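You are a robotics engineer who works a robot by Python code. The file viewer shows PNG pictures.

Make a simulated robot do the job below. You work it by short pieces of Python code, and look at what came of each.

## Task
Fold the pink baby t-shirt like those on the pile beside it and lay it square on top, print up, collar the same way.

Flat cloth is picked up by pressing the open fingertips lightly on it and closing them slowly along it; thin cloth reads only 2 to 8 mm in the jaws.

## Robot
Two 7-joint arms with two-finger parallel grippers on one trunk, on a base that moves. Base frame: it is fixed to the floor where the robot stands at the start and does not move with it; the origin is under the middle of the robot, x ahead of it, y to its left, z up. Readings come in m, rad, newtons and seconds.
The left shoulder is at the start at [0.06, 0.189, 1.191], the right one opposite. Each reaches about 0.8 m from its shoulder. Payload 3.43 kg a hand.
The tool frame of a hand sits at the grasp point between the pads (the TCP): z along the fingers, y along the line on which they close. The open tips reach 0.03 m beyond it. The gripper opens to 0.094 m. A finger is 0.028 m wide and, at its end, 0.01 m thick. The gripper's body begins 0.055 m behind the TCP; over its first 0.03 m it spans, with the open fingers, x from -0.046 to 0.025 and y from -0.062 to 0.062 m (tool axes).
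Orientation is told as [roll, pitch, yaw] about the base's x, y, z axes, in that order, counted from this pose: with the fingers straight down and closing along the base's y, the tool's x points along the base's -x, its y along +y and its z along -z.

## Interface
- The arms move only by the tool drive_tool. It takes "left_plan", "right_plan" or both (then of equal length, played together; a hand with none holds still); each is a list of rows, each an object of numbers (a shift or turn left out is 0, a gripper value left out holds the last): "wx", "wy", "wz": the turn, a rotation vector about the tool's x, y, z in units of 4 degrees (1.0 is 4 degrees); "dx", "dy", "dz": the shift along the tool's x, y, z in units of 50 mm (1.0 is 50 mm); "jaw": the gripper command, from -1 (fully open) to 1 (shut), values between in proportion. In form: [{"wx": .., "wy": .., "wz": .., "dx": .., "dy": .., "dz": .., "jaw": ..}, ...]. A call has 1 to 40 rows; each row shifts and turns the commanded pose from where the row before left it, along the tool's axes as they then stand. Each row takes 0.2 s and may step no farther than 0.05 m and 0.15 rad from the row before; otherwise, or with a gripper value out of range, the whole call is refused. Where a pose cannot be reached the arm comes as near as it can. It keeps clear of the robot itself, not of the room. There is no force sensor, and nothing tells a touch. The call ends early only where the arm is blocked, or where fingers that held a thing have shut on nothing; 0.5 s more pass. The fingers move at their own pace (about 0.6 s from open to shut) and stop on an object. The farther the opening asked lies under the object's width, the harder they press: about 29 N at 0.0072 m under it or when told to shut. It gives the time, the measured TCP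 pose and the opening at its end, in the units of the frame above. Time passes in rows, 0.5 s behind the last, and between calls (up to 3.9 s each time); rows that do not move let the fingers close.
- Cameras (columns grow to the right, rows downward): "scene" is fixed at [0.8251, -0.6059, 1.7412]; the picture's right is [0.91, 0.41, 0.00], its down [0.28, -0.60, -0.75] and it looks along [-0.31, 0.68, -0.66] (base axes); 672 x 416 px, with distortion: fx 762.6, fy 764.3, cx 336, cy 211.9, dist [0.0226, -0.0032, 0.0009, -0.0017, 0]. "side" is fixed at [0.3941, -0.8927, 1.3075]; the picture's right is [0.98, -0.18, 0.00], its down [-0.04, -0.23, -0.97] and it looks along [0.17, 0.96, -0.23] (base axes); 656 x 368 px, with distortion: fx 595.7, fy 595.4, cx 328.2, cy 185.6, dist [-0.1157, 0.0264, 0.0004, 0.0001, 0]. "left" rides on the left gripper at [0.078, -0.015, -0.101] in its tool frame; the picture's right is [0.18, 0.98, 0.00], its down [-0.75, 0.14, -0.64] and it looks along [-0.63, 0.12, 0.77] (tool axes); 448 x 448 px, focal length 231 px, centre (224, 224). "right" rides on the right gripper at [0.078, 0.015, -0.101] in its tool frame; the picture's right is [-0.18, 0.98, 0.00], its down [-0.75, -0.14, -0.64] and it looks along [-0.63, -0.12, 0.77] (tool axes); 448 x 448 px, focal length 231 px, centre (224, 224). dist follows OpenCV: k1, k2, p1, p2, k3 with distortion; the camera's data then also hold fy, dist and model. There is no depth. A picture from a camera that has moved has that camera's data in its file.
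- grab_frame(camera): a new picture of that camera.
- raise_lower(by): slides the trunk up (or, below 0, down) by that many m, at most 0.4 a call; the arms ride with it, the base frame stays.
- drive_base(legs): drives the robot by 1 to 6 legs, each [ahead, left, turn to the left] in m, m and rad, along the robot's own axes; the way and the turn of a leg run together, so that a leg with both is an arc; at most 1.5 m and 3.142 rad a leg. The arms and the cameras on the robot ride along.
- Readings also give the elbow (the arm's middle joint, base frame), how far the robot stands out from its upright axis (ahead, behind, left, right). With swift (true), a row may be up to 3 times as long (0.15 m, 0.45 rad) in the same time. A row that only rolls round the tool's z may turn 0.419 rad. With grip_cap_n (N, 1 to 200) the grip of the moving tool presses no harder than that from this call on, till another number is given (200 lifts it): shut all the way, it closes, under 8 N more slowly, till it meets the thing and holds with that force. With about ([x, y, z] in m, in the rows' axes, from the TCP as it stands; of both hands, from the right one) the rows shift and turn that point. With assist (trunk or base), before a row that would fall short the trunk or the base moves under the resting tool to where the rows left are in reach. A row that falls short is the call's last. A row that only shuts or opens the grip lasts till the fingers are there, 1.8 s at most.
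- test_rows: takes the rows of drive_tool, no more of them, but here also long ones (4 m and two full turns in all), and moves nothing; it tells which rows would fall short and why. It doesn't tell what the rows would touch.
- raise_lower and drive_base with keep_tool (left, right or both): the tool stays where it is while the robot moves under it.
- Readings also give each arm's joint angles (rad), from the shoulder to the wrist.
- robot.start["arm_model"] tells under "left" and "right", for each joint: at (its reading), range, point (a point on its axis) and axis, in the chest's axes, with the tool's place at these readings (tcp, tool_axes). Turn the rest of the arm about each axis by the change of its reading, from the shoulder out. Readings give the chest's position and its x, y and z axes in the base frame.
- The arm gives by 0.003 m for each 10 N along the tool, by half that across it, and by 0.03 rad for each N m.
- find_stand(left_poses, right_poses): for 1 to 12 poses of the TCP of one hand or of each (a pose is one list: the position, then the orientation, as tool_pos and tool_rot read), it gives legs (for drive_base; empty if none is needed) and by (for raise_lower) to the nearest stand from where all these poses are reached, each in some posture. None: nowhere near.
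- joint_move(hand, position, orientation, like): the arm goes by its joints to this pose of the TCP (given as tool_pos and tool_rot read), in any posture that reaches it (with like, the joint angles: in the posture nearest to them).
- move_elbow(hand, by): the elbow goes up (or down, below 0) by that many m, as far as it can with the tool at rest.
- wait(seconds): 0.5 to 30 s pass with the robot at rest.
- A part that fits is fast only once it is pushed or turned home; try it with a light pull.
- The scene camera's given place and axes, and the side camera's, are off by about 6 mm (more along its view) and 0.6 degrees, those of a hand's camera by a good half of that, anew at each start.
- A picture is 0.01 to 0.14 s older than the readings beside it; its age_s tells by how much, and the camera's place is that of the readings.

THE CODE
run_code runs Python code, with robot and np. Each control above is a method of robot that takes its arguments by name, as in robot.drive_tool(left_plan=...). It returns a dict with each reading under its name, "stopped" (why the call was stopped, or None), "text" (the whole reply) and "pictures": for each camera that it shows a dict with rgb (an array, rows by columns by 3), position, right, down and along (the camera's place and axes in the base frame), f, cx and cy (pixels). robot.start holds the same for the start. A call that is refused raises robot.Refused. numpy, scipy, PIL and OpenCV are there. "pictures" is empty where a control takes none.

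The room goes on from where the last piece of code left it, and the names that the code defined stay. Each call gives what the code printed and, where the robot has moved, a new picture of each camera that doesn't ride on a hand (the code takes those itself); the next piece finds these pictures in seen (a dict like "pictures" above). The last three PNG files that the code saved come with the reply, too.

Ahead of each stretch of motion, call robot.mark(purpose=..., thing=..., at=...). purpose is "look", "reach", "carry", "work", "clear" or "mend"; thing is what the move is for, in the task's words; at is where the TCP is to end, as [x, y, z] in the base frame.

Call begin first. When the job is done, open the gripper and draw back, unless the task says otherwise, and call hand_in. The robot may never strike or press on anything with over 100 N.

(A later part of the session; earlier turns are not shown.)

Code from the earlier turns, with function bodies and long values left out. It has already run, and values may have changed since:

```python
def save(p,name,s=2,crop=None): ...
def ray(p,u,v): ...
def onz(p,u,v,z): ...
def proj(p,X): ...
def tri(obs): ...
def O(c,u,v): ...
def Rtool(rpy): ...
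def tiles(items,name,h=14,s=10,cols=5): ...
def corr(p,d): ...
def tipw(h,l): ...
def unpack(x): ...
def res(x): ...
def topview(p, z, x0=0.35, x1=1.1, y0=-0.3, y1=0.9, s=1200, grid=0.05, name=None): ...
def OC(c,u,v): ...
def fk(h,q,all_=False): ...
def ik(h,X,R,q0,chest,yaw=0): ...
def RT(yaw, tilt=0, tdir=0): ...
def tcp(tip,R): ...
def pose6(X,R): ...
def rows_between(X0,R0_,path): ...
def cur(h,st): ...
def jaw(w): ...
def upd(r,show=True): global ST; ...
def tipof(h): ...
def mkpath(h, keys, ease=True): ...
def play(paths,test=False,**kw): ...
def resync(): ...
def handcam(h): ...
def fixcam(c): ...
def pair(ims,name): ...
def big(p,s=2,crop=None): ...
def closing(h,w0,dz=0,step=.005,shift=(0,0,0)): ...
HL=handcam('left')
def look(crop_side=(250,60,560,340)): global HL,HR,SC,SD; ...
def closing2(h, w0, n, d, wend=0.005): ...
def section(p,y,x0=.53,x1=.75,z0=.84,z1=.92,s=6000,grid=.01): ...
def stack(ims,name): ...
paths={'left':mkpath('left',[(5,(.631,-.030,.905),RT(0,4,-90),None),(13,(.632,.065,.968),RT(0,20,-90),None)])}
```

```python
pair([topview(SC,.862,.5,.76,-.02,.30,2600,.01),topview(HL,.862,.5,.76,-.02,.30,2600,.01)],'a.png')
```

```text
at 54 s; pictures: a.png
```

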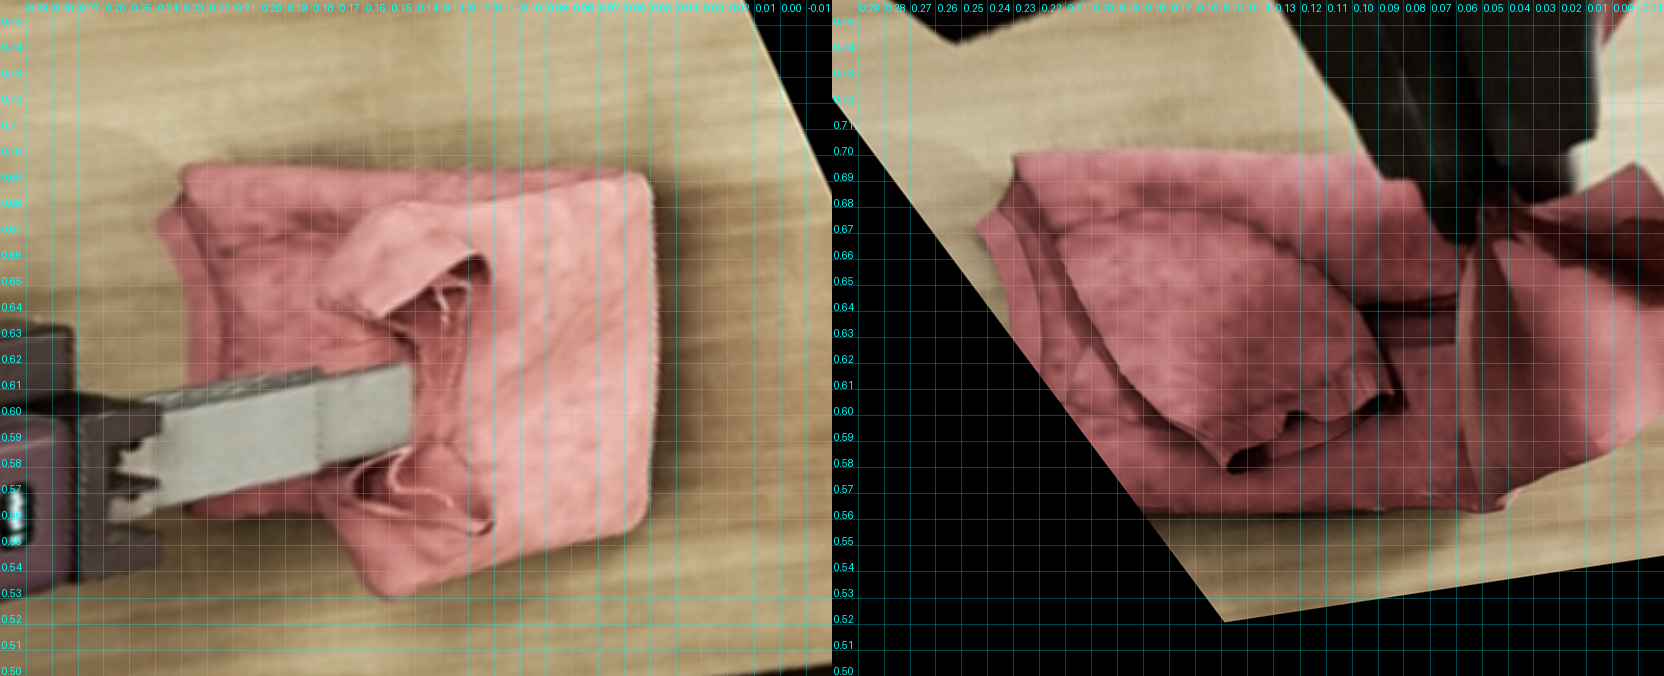

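```python
paths={'left':mkpath('left',[(5,(.631,.125,.940),RT(0,25,-90),None),(11,(.630,.175,.888),RT(0,28,-90),None)])}
if play(paths,test=True):
    r=play(paths); look((280,170,500,345))
    save(SC,'c.png',4,(330,200,540,416))
```

```text
left_plan 11 max step 0.0165 0.02
every row is in reach
t 57.0 stopped None base [0.209, 0.0024, -0.007] chest [0.2138, -0.0002, 1.187]
  left tip [0.6306 0.1754 0.8879] err [ 0.0004  0.0003 -0.0001] rerr [ 0.0037 -0.003   0.007 ] w 0.0063 q [0.265, 0.916, 0.005, 1.993, 0.969, 0.581, -1.171]
  right tip [ 0.5306 -0.2894  1.0299] err [ 0.0006  0.0006 -0.0001] rerr [-0.0011  0.0008  0.0002] w 0.0302 q [0.351, 0.141, 0.094, 2.449, -0.079, 0.319, -1.765]
at 57 s; pictures: scene, side, a.png, b.png, c.png
```

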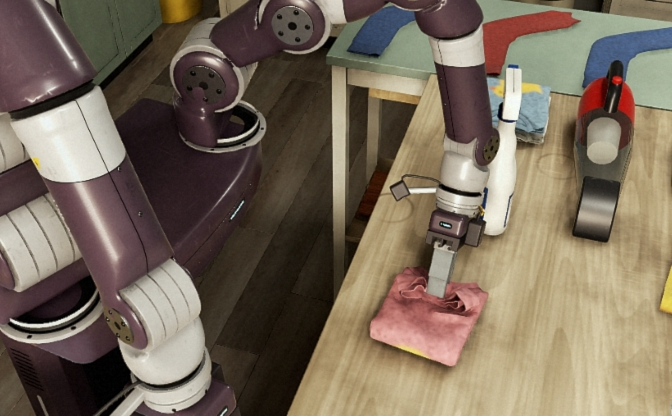

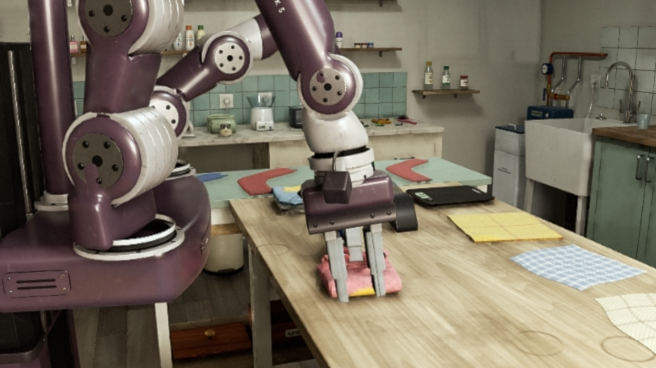

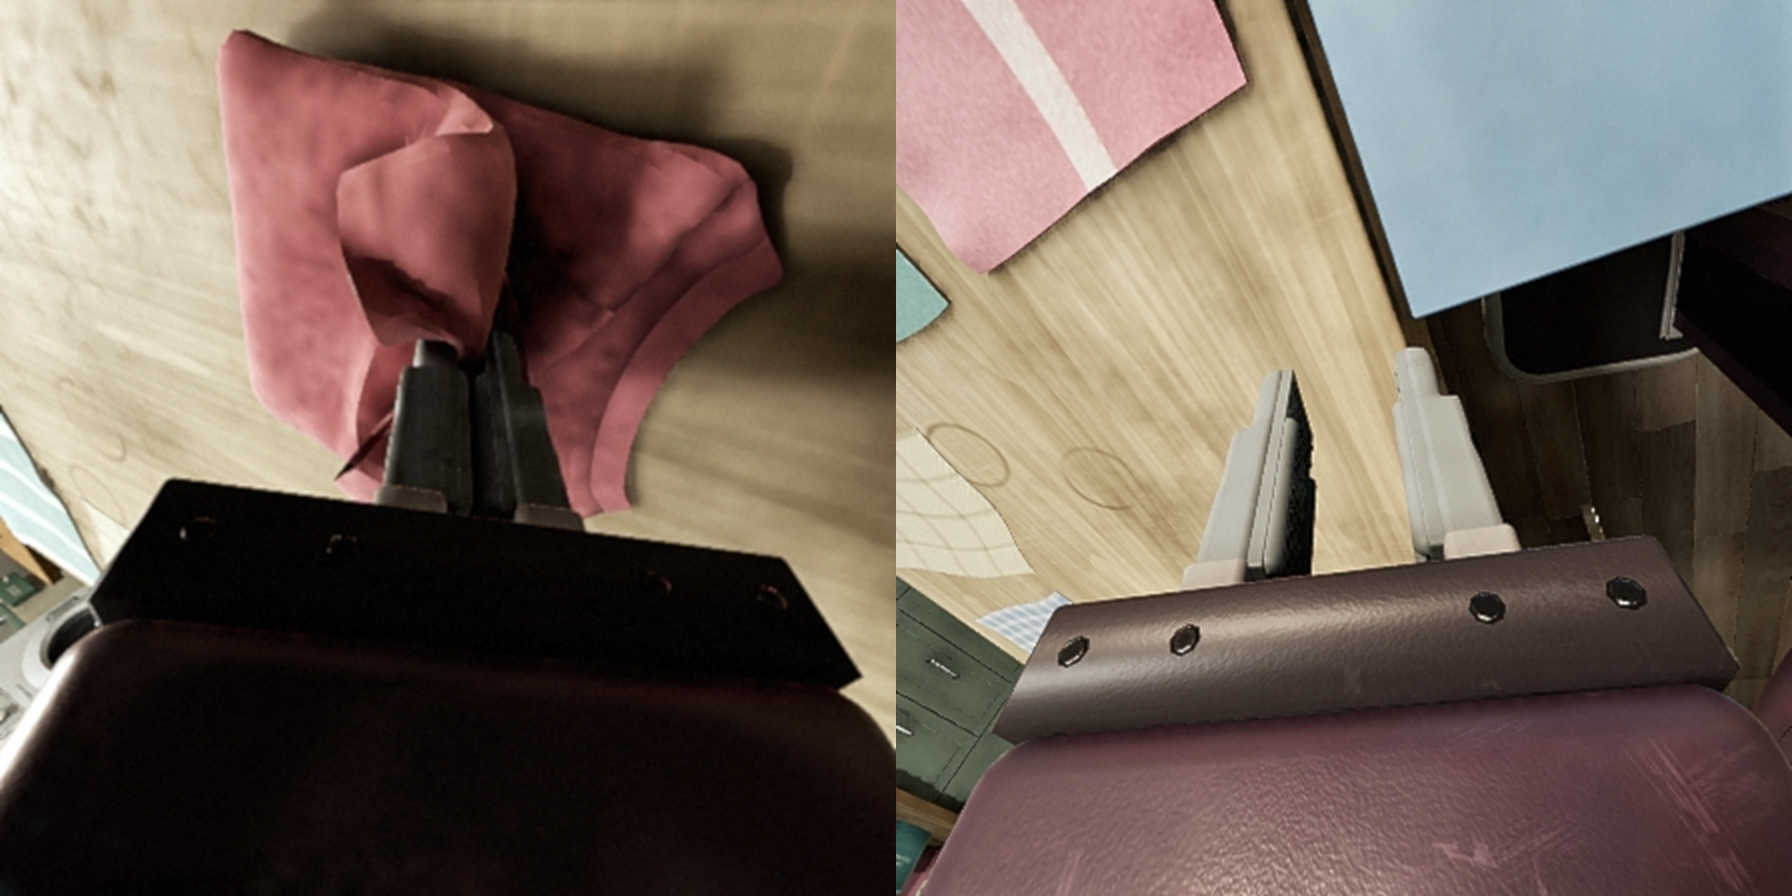

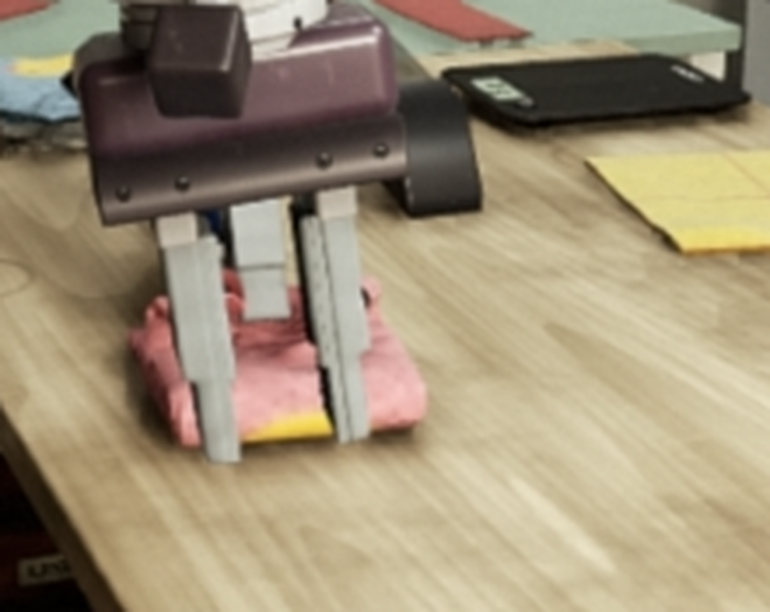

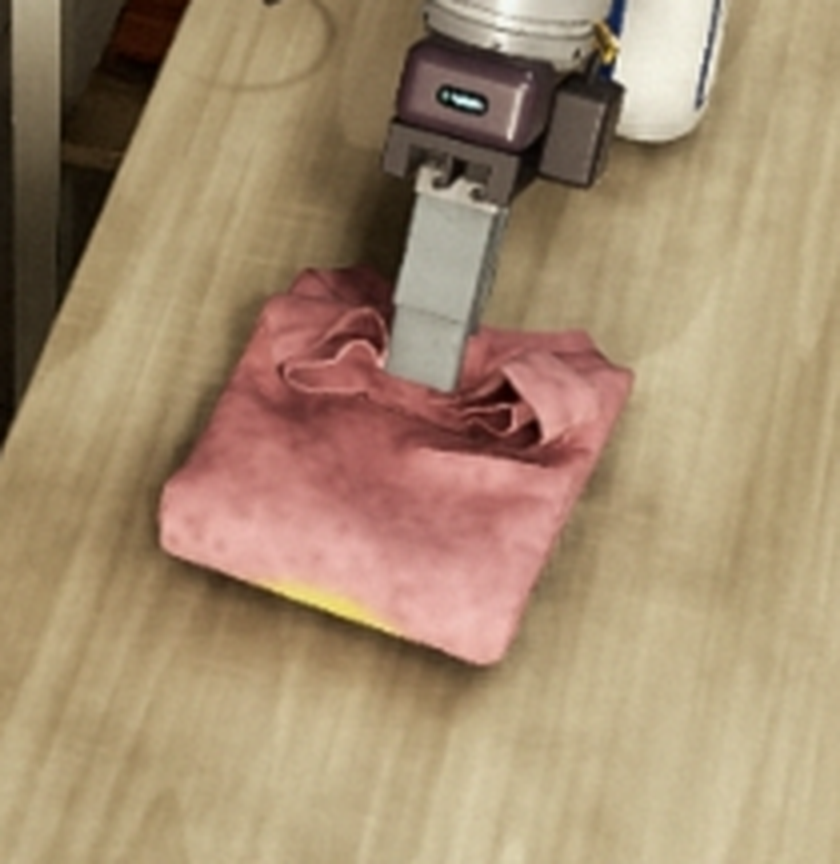

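```python
pair([topview(SC,.866,.5,.76,-.02,.30,2600,.01),topview(HL,.868,.5,.76,-.02,.30,2600,.01)],'a.png')
```

```text
at 57 s; pictures: a.png
```

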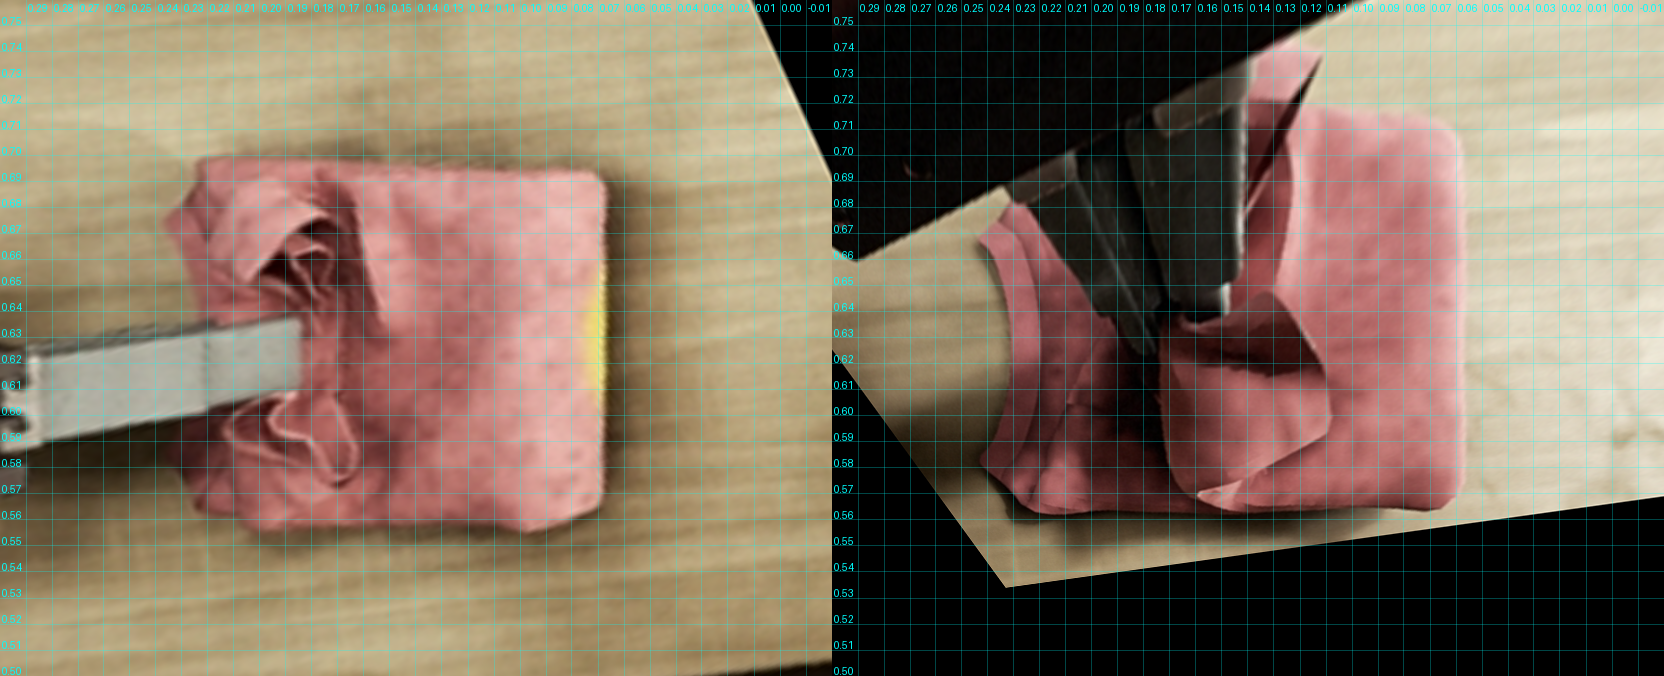

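```python
paths={'left':mkpath('left',[(4,(.630,.190,.897),RT(0,20,-90),.06),(9,(.630,.205,.945),RT(0,8,-90),None)])}
if play(paths,test=True):
    robot.mark(purpose='clear',thing='pink baby t-shirt: let go of the hem',at=[.63,.209,.975])
    r=play(paths); look((280,170,500,345))
    save(SC,'c.png',4,(330,200,540,416))
```

```text
left_plan 9 max step 0.0137 0.051
every row is in reach
t 59.3 stopped None base [0.209, 0.0024, -0.007] chest [0.2137, -0.0003, 1.187]
  left tip [0.6315 0.2045 0.9448] err [ 0.0014 -0.0005 -0.0002] rerr [-0.0014 -0.001   0.005 ] w 0.0596 q [0.138, 0.716, -0.089, 2.128, 0.346, 0.428, -0.45]
  right tip [ 0.5307 -0.2895  1.0298] err [ 0.0007  0.0005 -0.0002] rerr [-0.0011  0.0008  0.0002] w 0.0302 q [0.351, 0.141, 0.094, 2.449, -0.079, 0.319, -1.763]
at 59 s; pictures: scene, side, a.png, b.png, c.png
```

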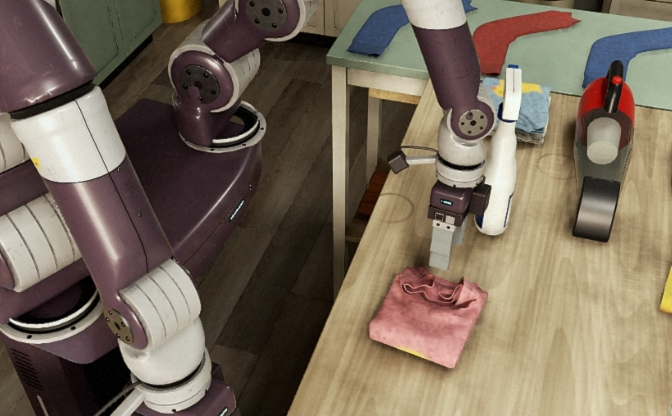

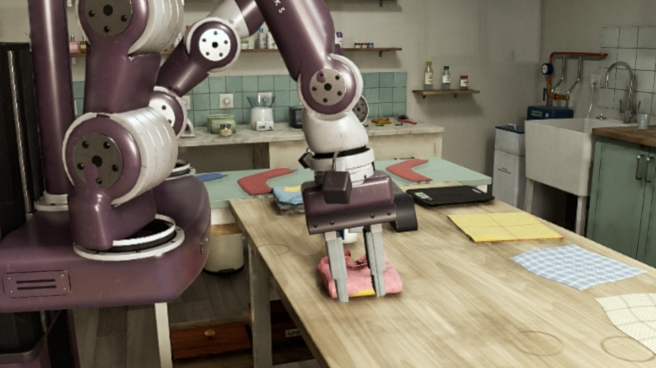

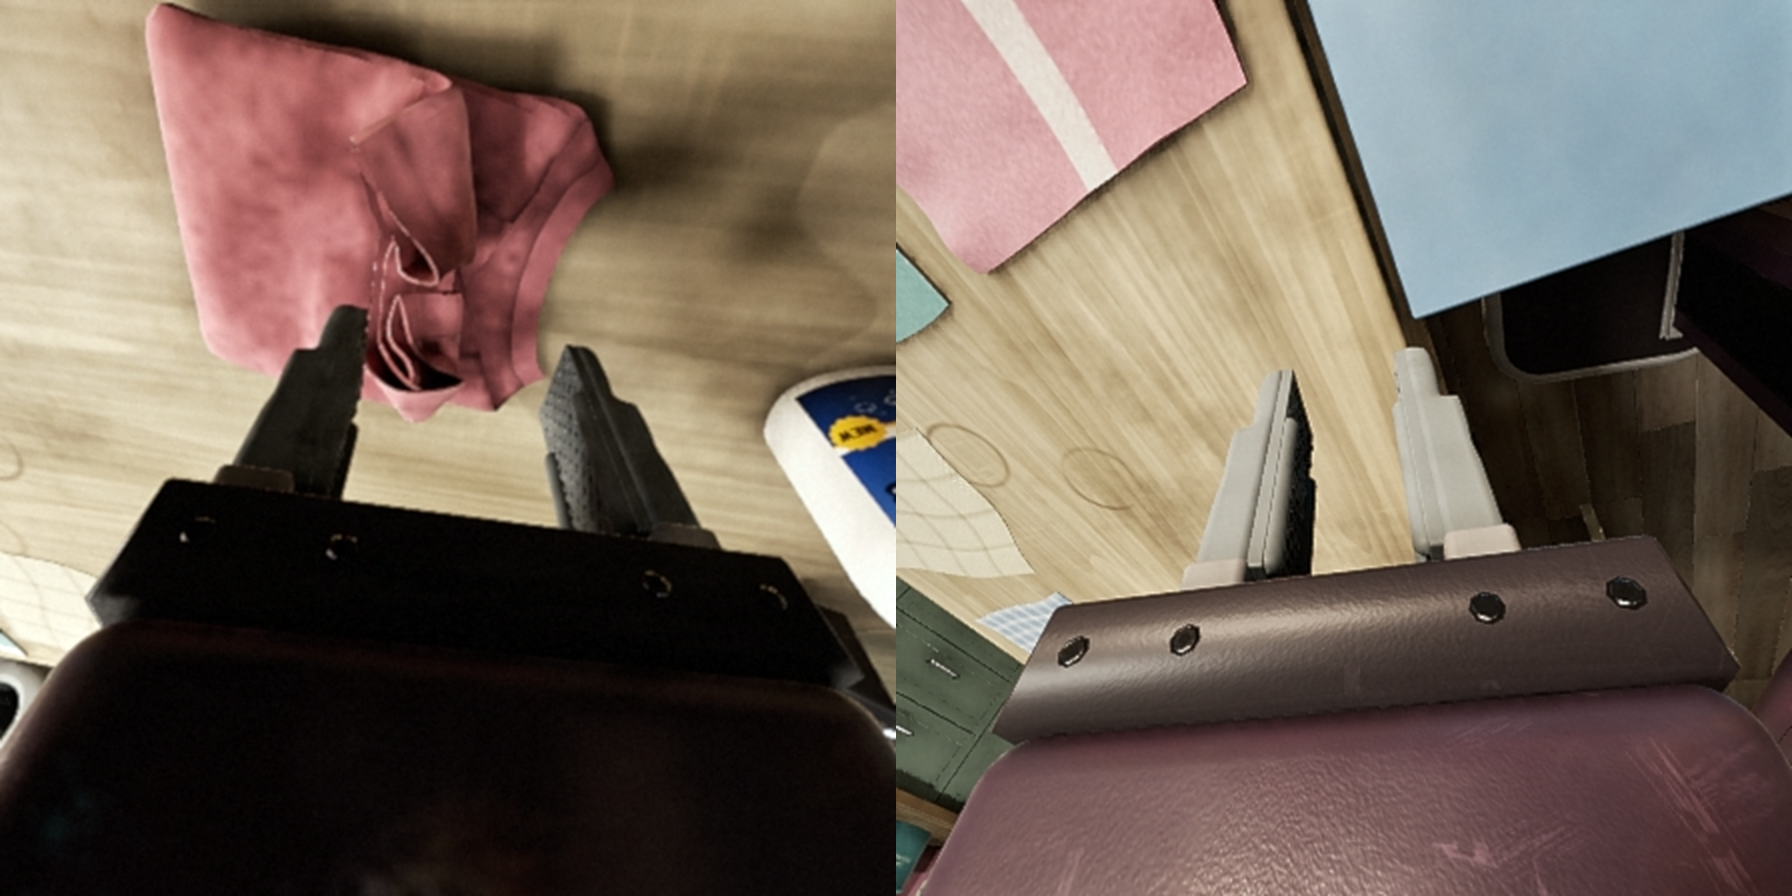

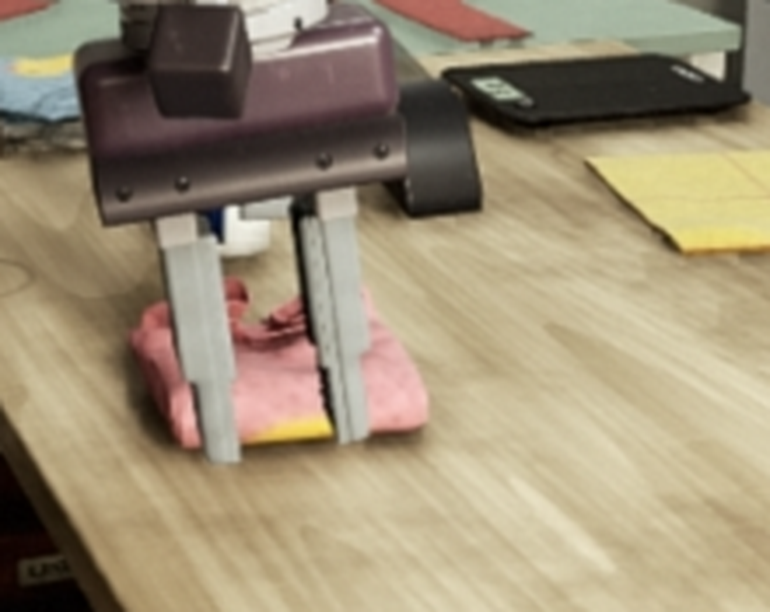

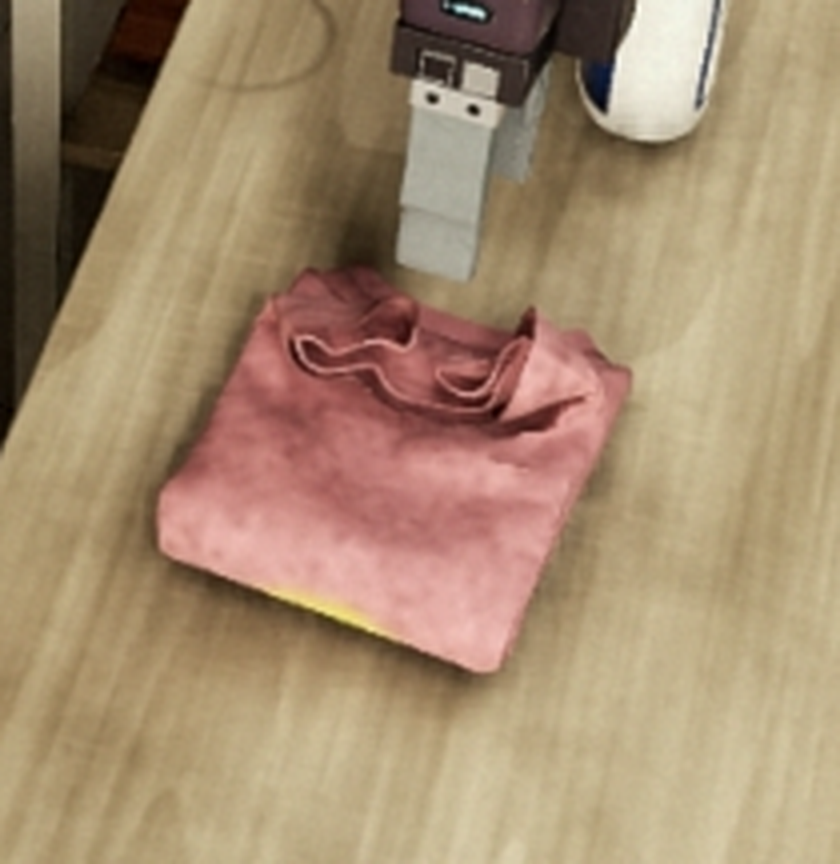

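```python
def sc(u,v): return (SC,330+u/4-.4,200+v/4-.4)
def sd(u,v): return (SD,280+u/3.5-.35,170+v/3.5-.35)
def hl(u,v): return (HL,u/2-.25,v/2-.25)
print('near flap end',tri([sc(415,345),hl(438,282)]))
print('near corner',tri([sc(295,345),hl(353,143)]))
print('far wing top',tri([sc(532,308),hl(462,378)]))
print('far inner flap end',tri([sc(438,374),hl(398,296)]))
print('lip mid',tri([sc(420,411),hl(376,290)]))
print('near kink',tri([sc(270,297),hl(447,80)]))
pair([big(HL,6,(150,30,300,220)),big(SC,8,(385,255,495,345))],'a.png')
stack([section(SD,.165,.53,.75,.84,.93),section(SC,.165,.53,.75,.84,.93)],'b.png')
```

```text
near flap end (array([0.6251, 0.1847, 0.8884]), [array([ 2.1, -0.6]), array([-1.2, -4.2])])
near corner (array([0.5851, 0.1521, 0.9013]), [array([ 0.2, -0.1]), array([-0.2, -0.7])])
far wing top (array([0.6602, 0.2049, 0.9033]), [array([ 0.1, -0.1]), array([-0.1, -0.2])])
far inner flap end (array([0.6364, 0.1706, 0.8903]), [array([ 0.5, -0.2]), array([-0.3, -1. ])])
lip mid (array([0.6367, 0.1584, 0.8831]), [array([ 2.2, -0.6]), array([-1.4, -4.1])])
near kink (array([0.5644, 0.1786, 0.8932]), [array([-0.3, -0.1]), array([0.1, 0.7])])
at 59 s; pictures: a.png, b.png
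```

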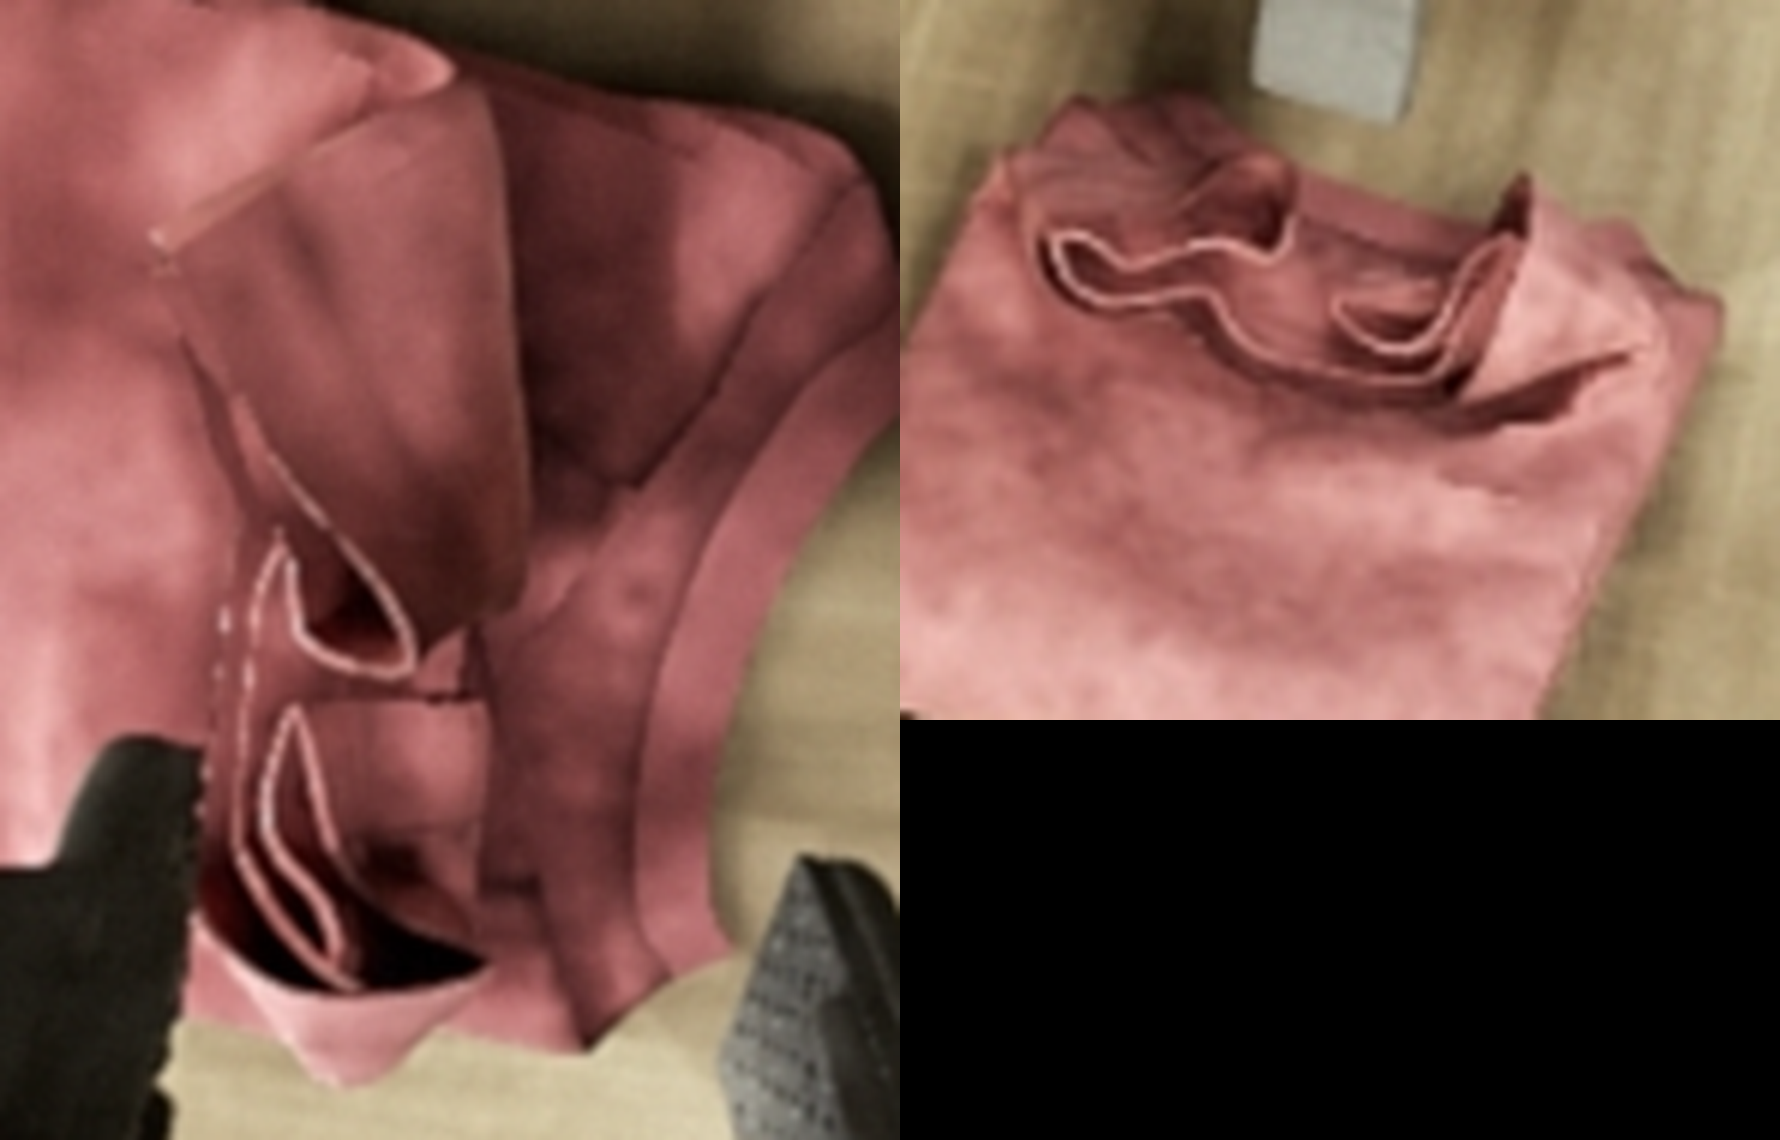

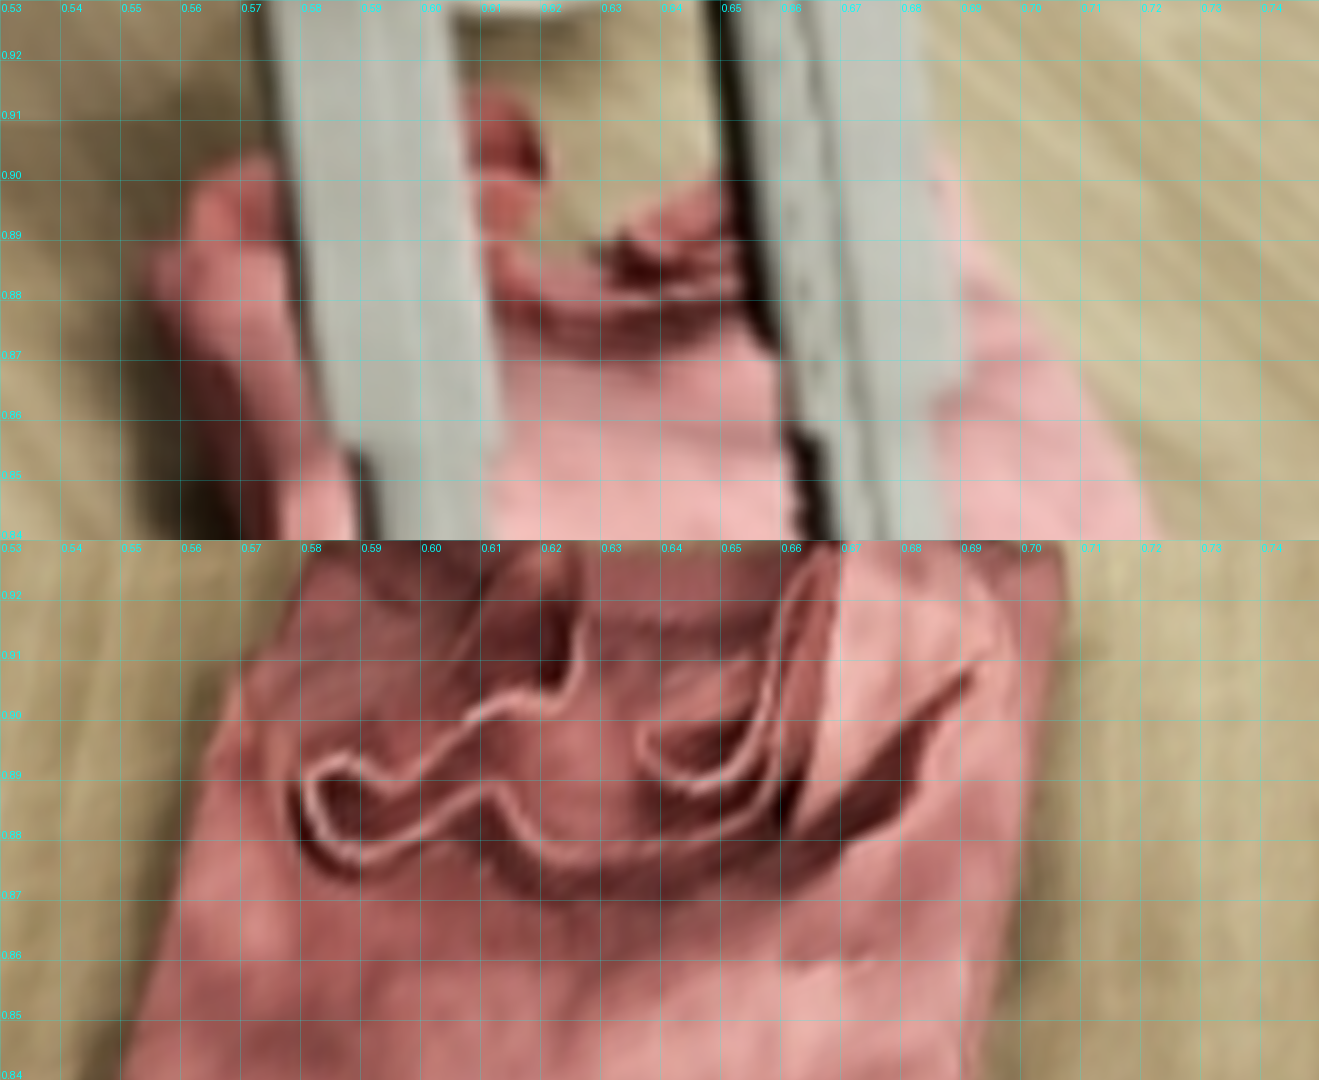

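```python
from scipy.ndimage import gaussian_filter
def rect(p,z,x0,x1,y0,y1,s):
    return np.asarray(topview(p,z,x0,x1,y0,y1,s,grid=0)).astype(float)
def sweep(pa,pb,zs,x0,x1,y0,y1,s=1000,win=7):
    sc_=[]
    for z in zs:
        f=[]
        for p in(pa,pb):
            g=np.log(rect(p,z,x0,x1,y0,y1,s).mean(2)+5); f.append(gaussian_filter(g,.9)-gaussian_filter(g,3.5))
        a,b=f; sc_.append(gaussian_filter(a*b,win)/np.sqrt(gaussian_filter(a*a,win)*gaussian_filter(b*b,win)+1e-12))
    return np.array(sc_)
zs=np.arange(.856,.905,.001); V=sweep(HL,SC,zs,.55,.71,.05,.25)
print('      ',' '.join(f'{y:11.3f}' for y in np.arange(.15,.06,-.015)))
for x in np.arange(.69,.565,-.015):
    i=int((.71-x)*1000)
    print(f'{x:.3f} ',' '.join(f'{zs[V[:,i,int((.25-y)*1000)].argmax()]:.3f}({V[:,i,int((.25-y)*1000)].max():.2f})' for y in np.arange(.15,.06,-.015)))
stack([section(SD,.075,.53,.75,.84,.93),section(SC,.075,.53,.75,.84,.93)],'b.png')
pair([topview(SC,.875,.54,.72,.04,.26,3600,.01),topview(HL,.875,.54,.72,.04,.26,3600,.01)],'a.png')
```

```text
0.150       0.135       0.120       0.105       0.090       0.075
0.690  0.886(0.21) 0.874(0.09) 0.856(0.58) 0.857(0.23) 0.882(0.30) 0.866(0.37)
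0.675  0.885(0.37) 0.899(0.16) 0.901(0.44) 0.878(0.30) 0.886(0.39) 0.866(0.70)
0.660  0.858(0.23) 0.889(0.31) 0.899(0.32) 0.882(0.30) 0.887(0.43) 0.867(0.68)
0.645  0.902(0.16) 0.884(0.27) 0.882(0.40) 0.882(0.41) 0.886(0.38) 0.868(0.64)
0.630  0.881(0.28) 0.879(0.44) 0.878(0.39) 0.884(0.33) 0.888(0.33) 0.868(0.68)
0.615  0.878(0.24) 0.878(0.43) 0.884(0.26) 0.888(0.50) 0.888(0.46) 0.869(0.72)
0.600  0.889(0.31) 0.881(0.37) 0.898(0.42) 0.888(0.59) 0.889(0.41) 0.869(0.74)
0.585  0.889(0.29) 0.884(0.51) 0.888(0.58) 0.888(0.55) 0.873(0.27) 0.870(0.53)
0.570  0.882(0.76) 0.883(0.73) 0.884(0.41) 0.857(0.49) 0.871(0.56) 0.885(0.75)
at 59 s; pictures: b.png, a.png
```

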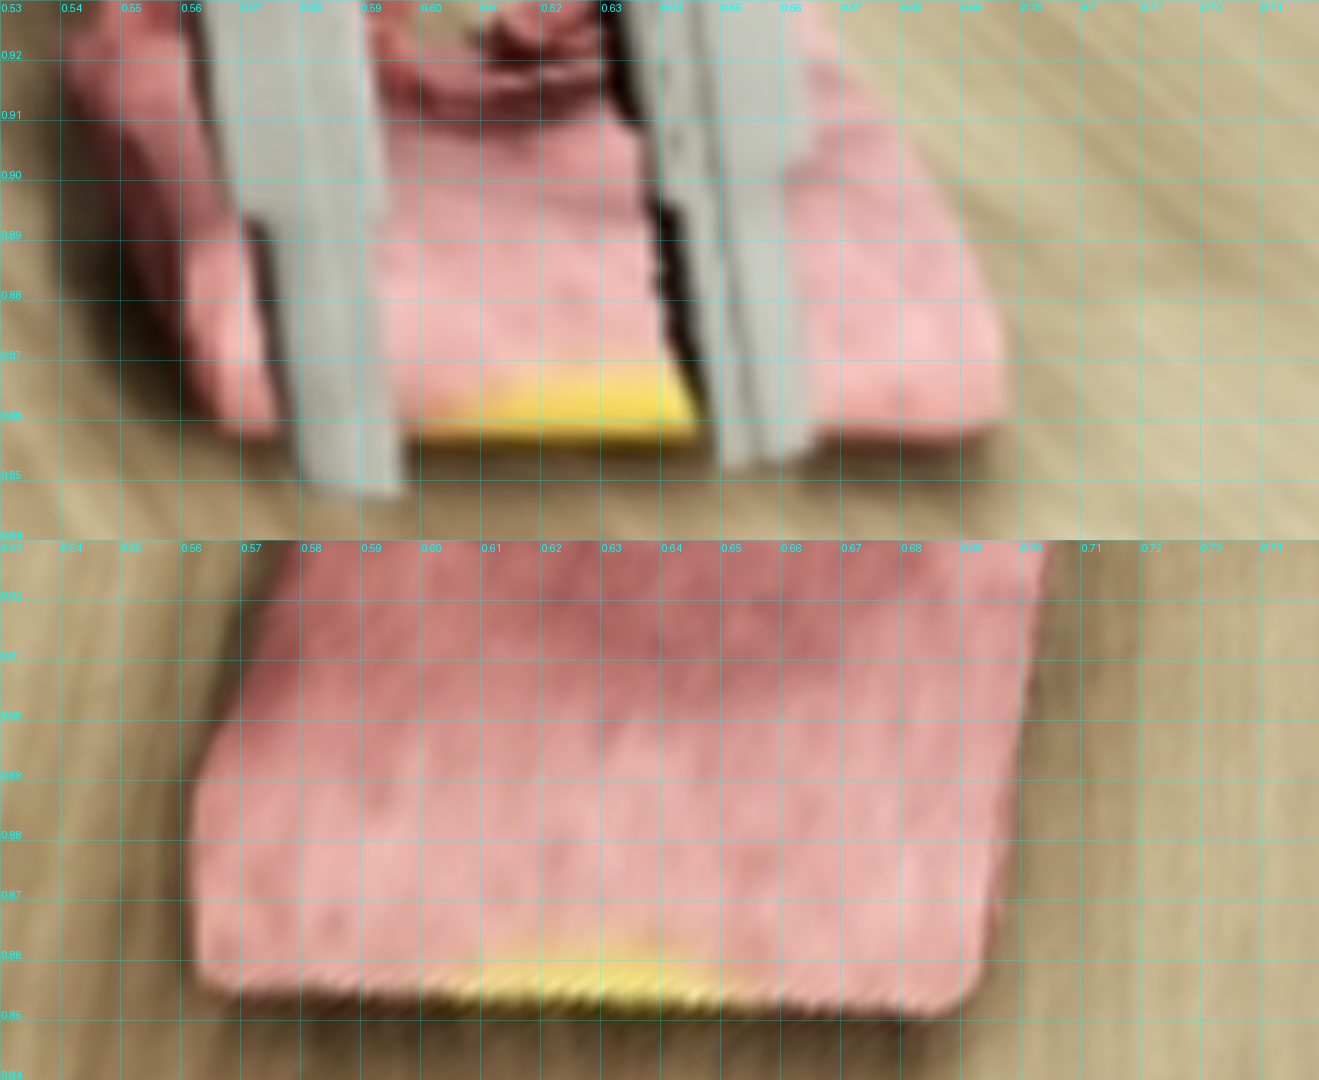

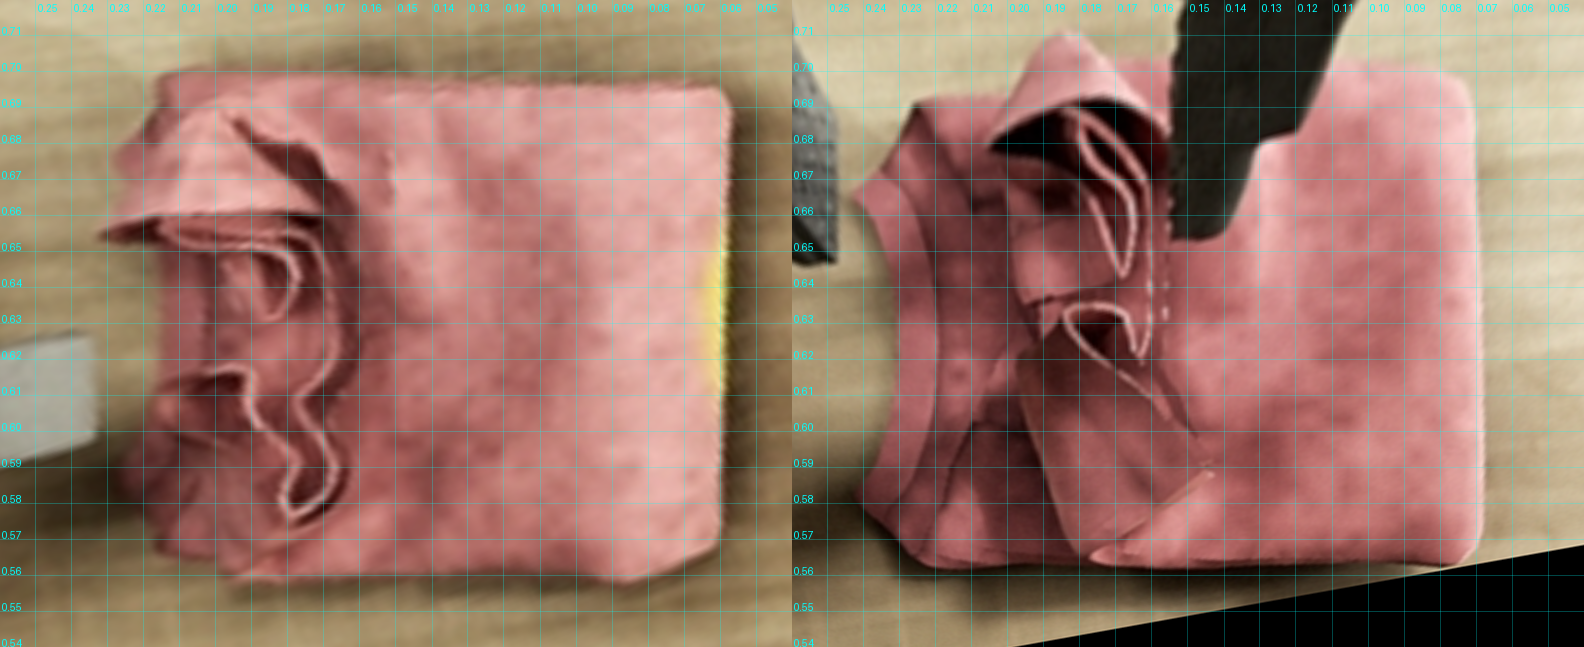

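```python
paths={'left':mkpath('left',[(7,(.628,.135,.935),RT(48,4,-90),.046),(13,(.628,.118,.893),RT(88),None),(16,(.628,.137,.883),RT(90),None),(22,(.628,.185,.882),None,None),(26,(.628,.215,.879),None,None)])}
if play(paths,test=True):
    robot.mark(purpose='mend',thing='pink baby t-shirt: brush the curled hem flat',at=[.628,.215,.909])
    r=play(paths); look((280,170,500,345))
    save(SC,'c.png',4,(330,200,540,416))
```

```text
left_plan 26 max step 0.0136 0.128
every row is in reach
t 64.8 stopped None base [0.209, 0.0024, -0.007] chest [0.2138, -0.0003, 1.187]
  left tip [0.6293 0.2148 0.8794] err [ 0.0013 -0.0002  0.0004] rerr [0.     0.     0.0022] w 0.0458 q [0.075, 0.848, 0.002, 2.063, -0.002, 0.227, 1.503]
  right tip [ 0.5306 -0.2895  1.0299] err [ 0.0006  0.0005 -0.0001] rerr [-0.0011  0.0008  0.0002] w 0.0302 q [0.351, 0.141, 0.094, 2.449, -0.077, 0.319, -1.765]
at 65 s; pictures: scene, side, a.png, b.png, c.png
```

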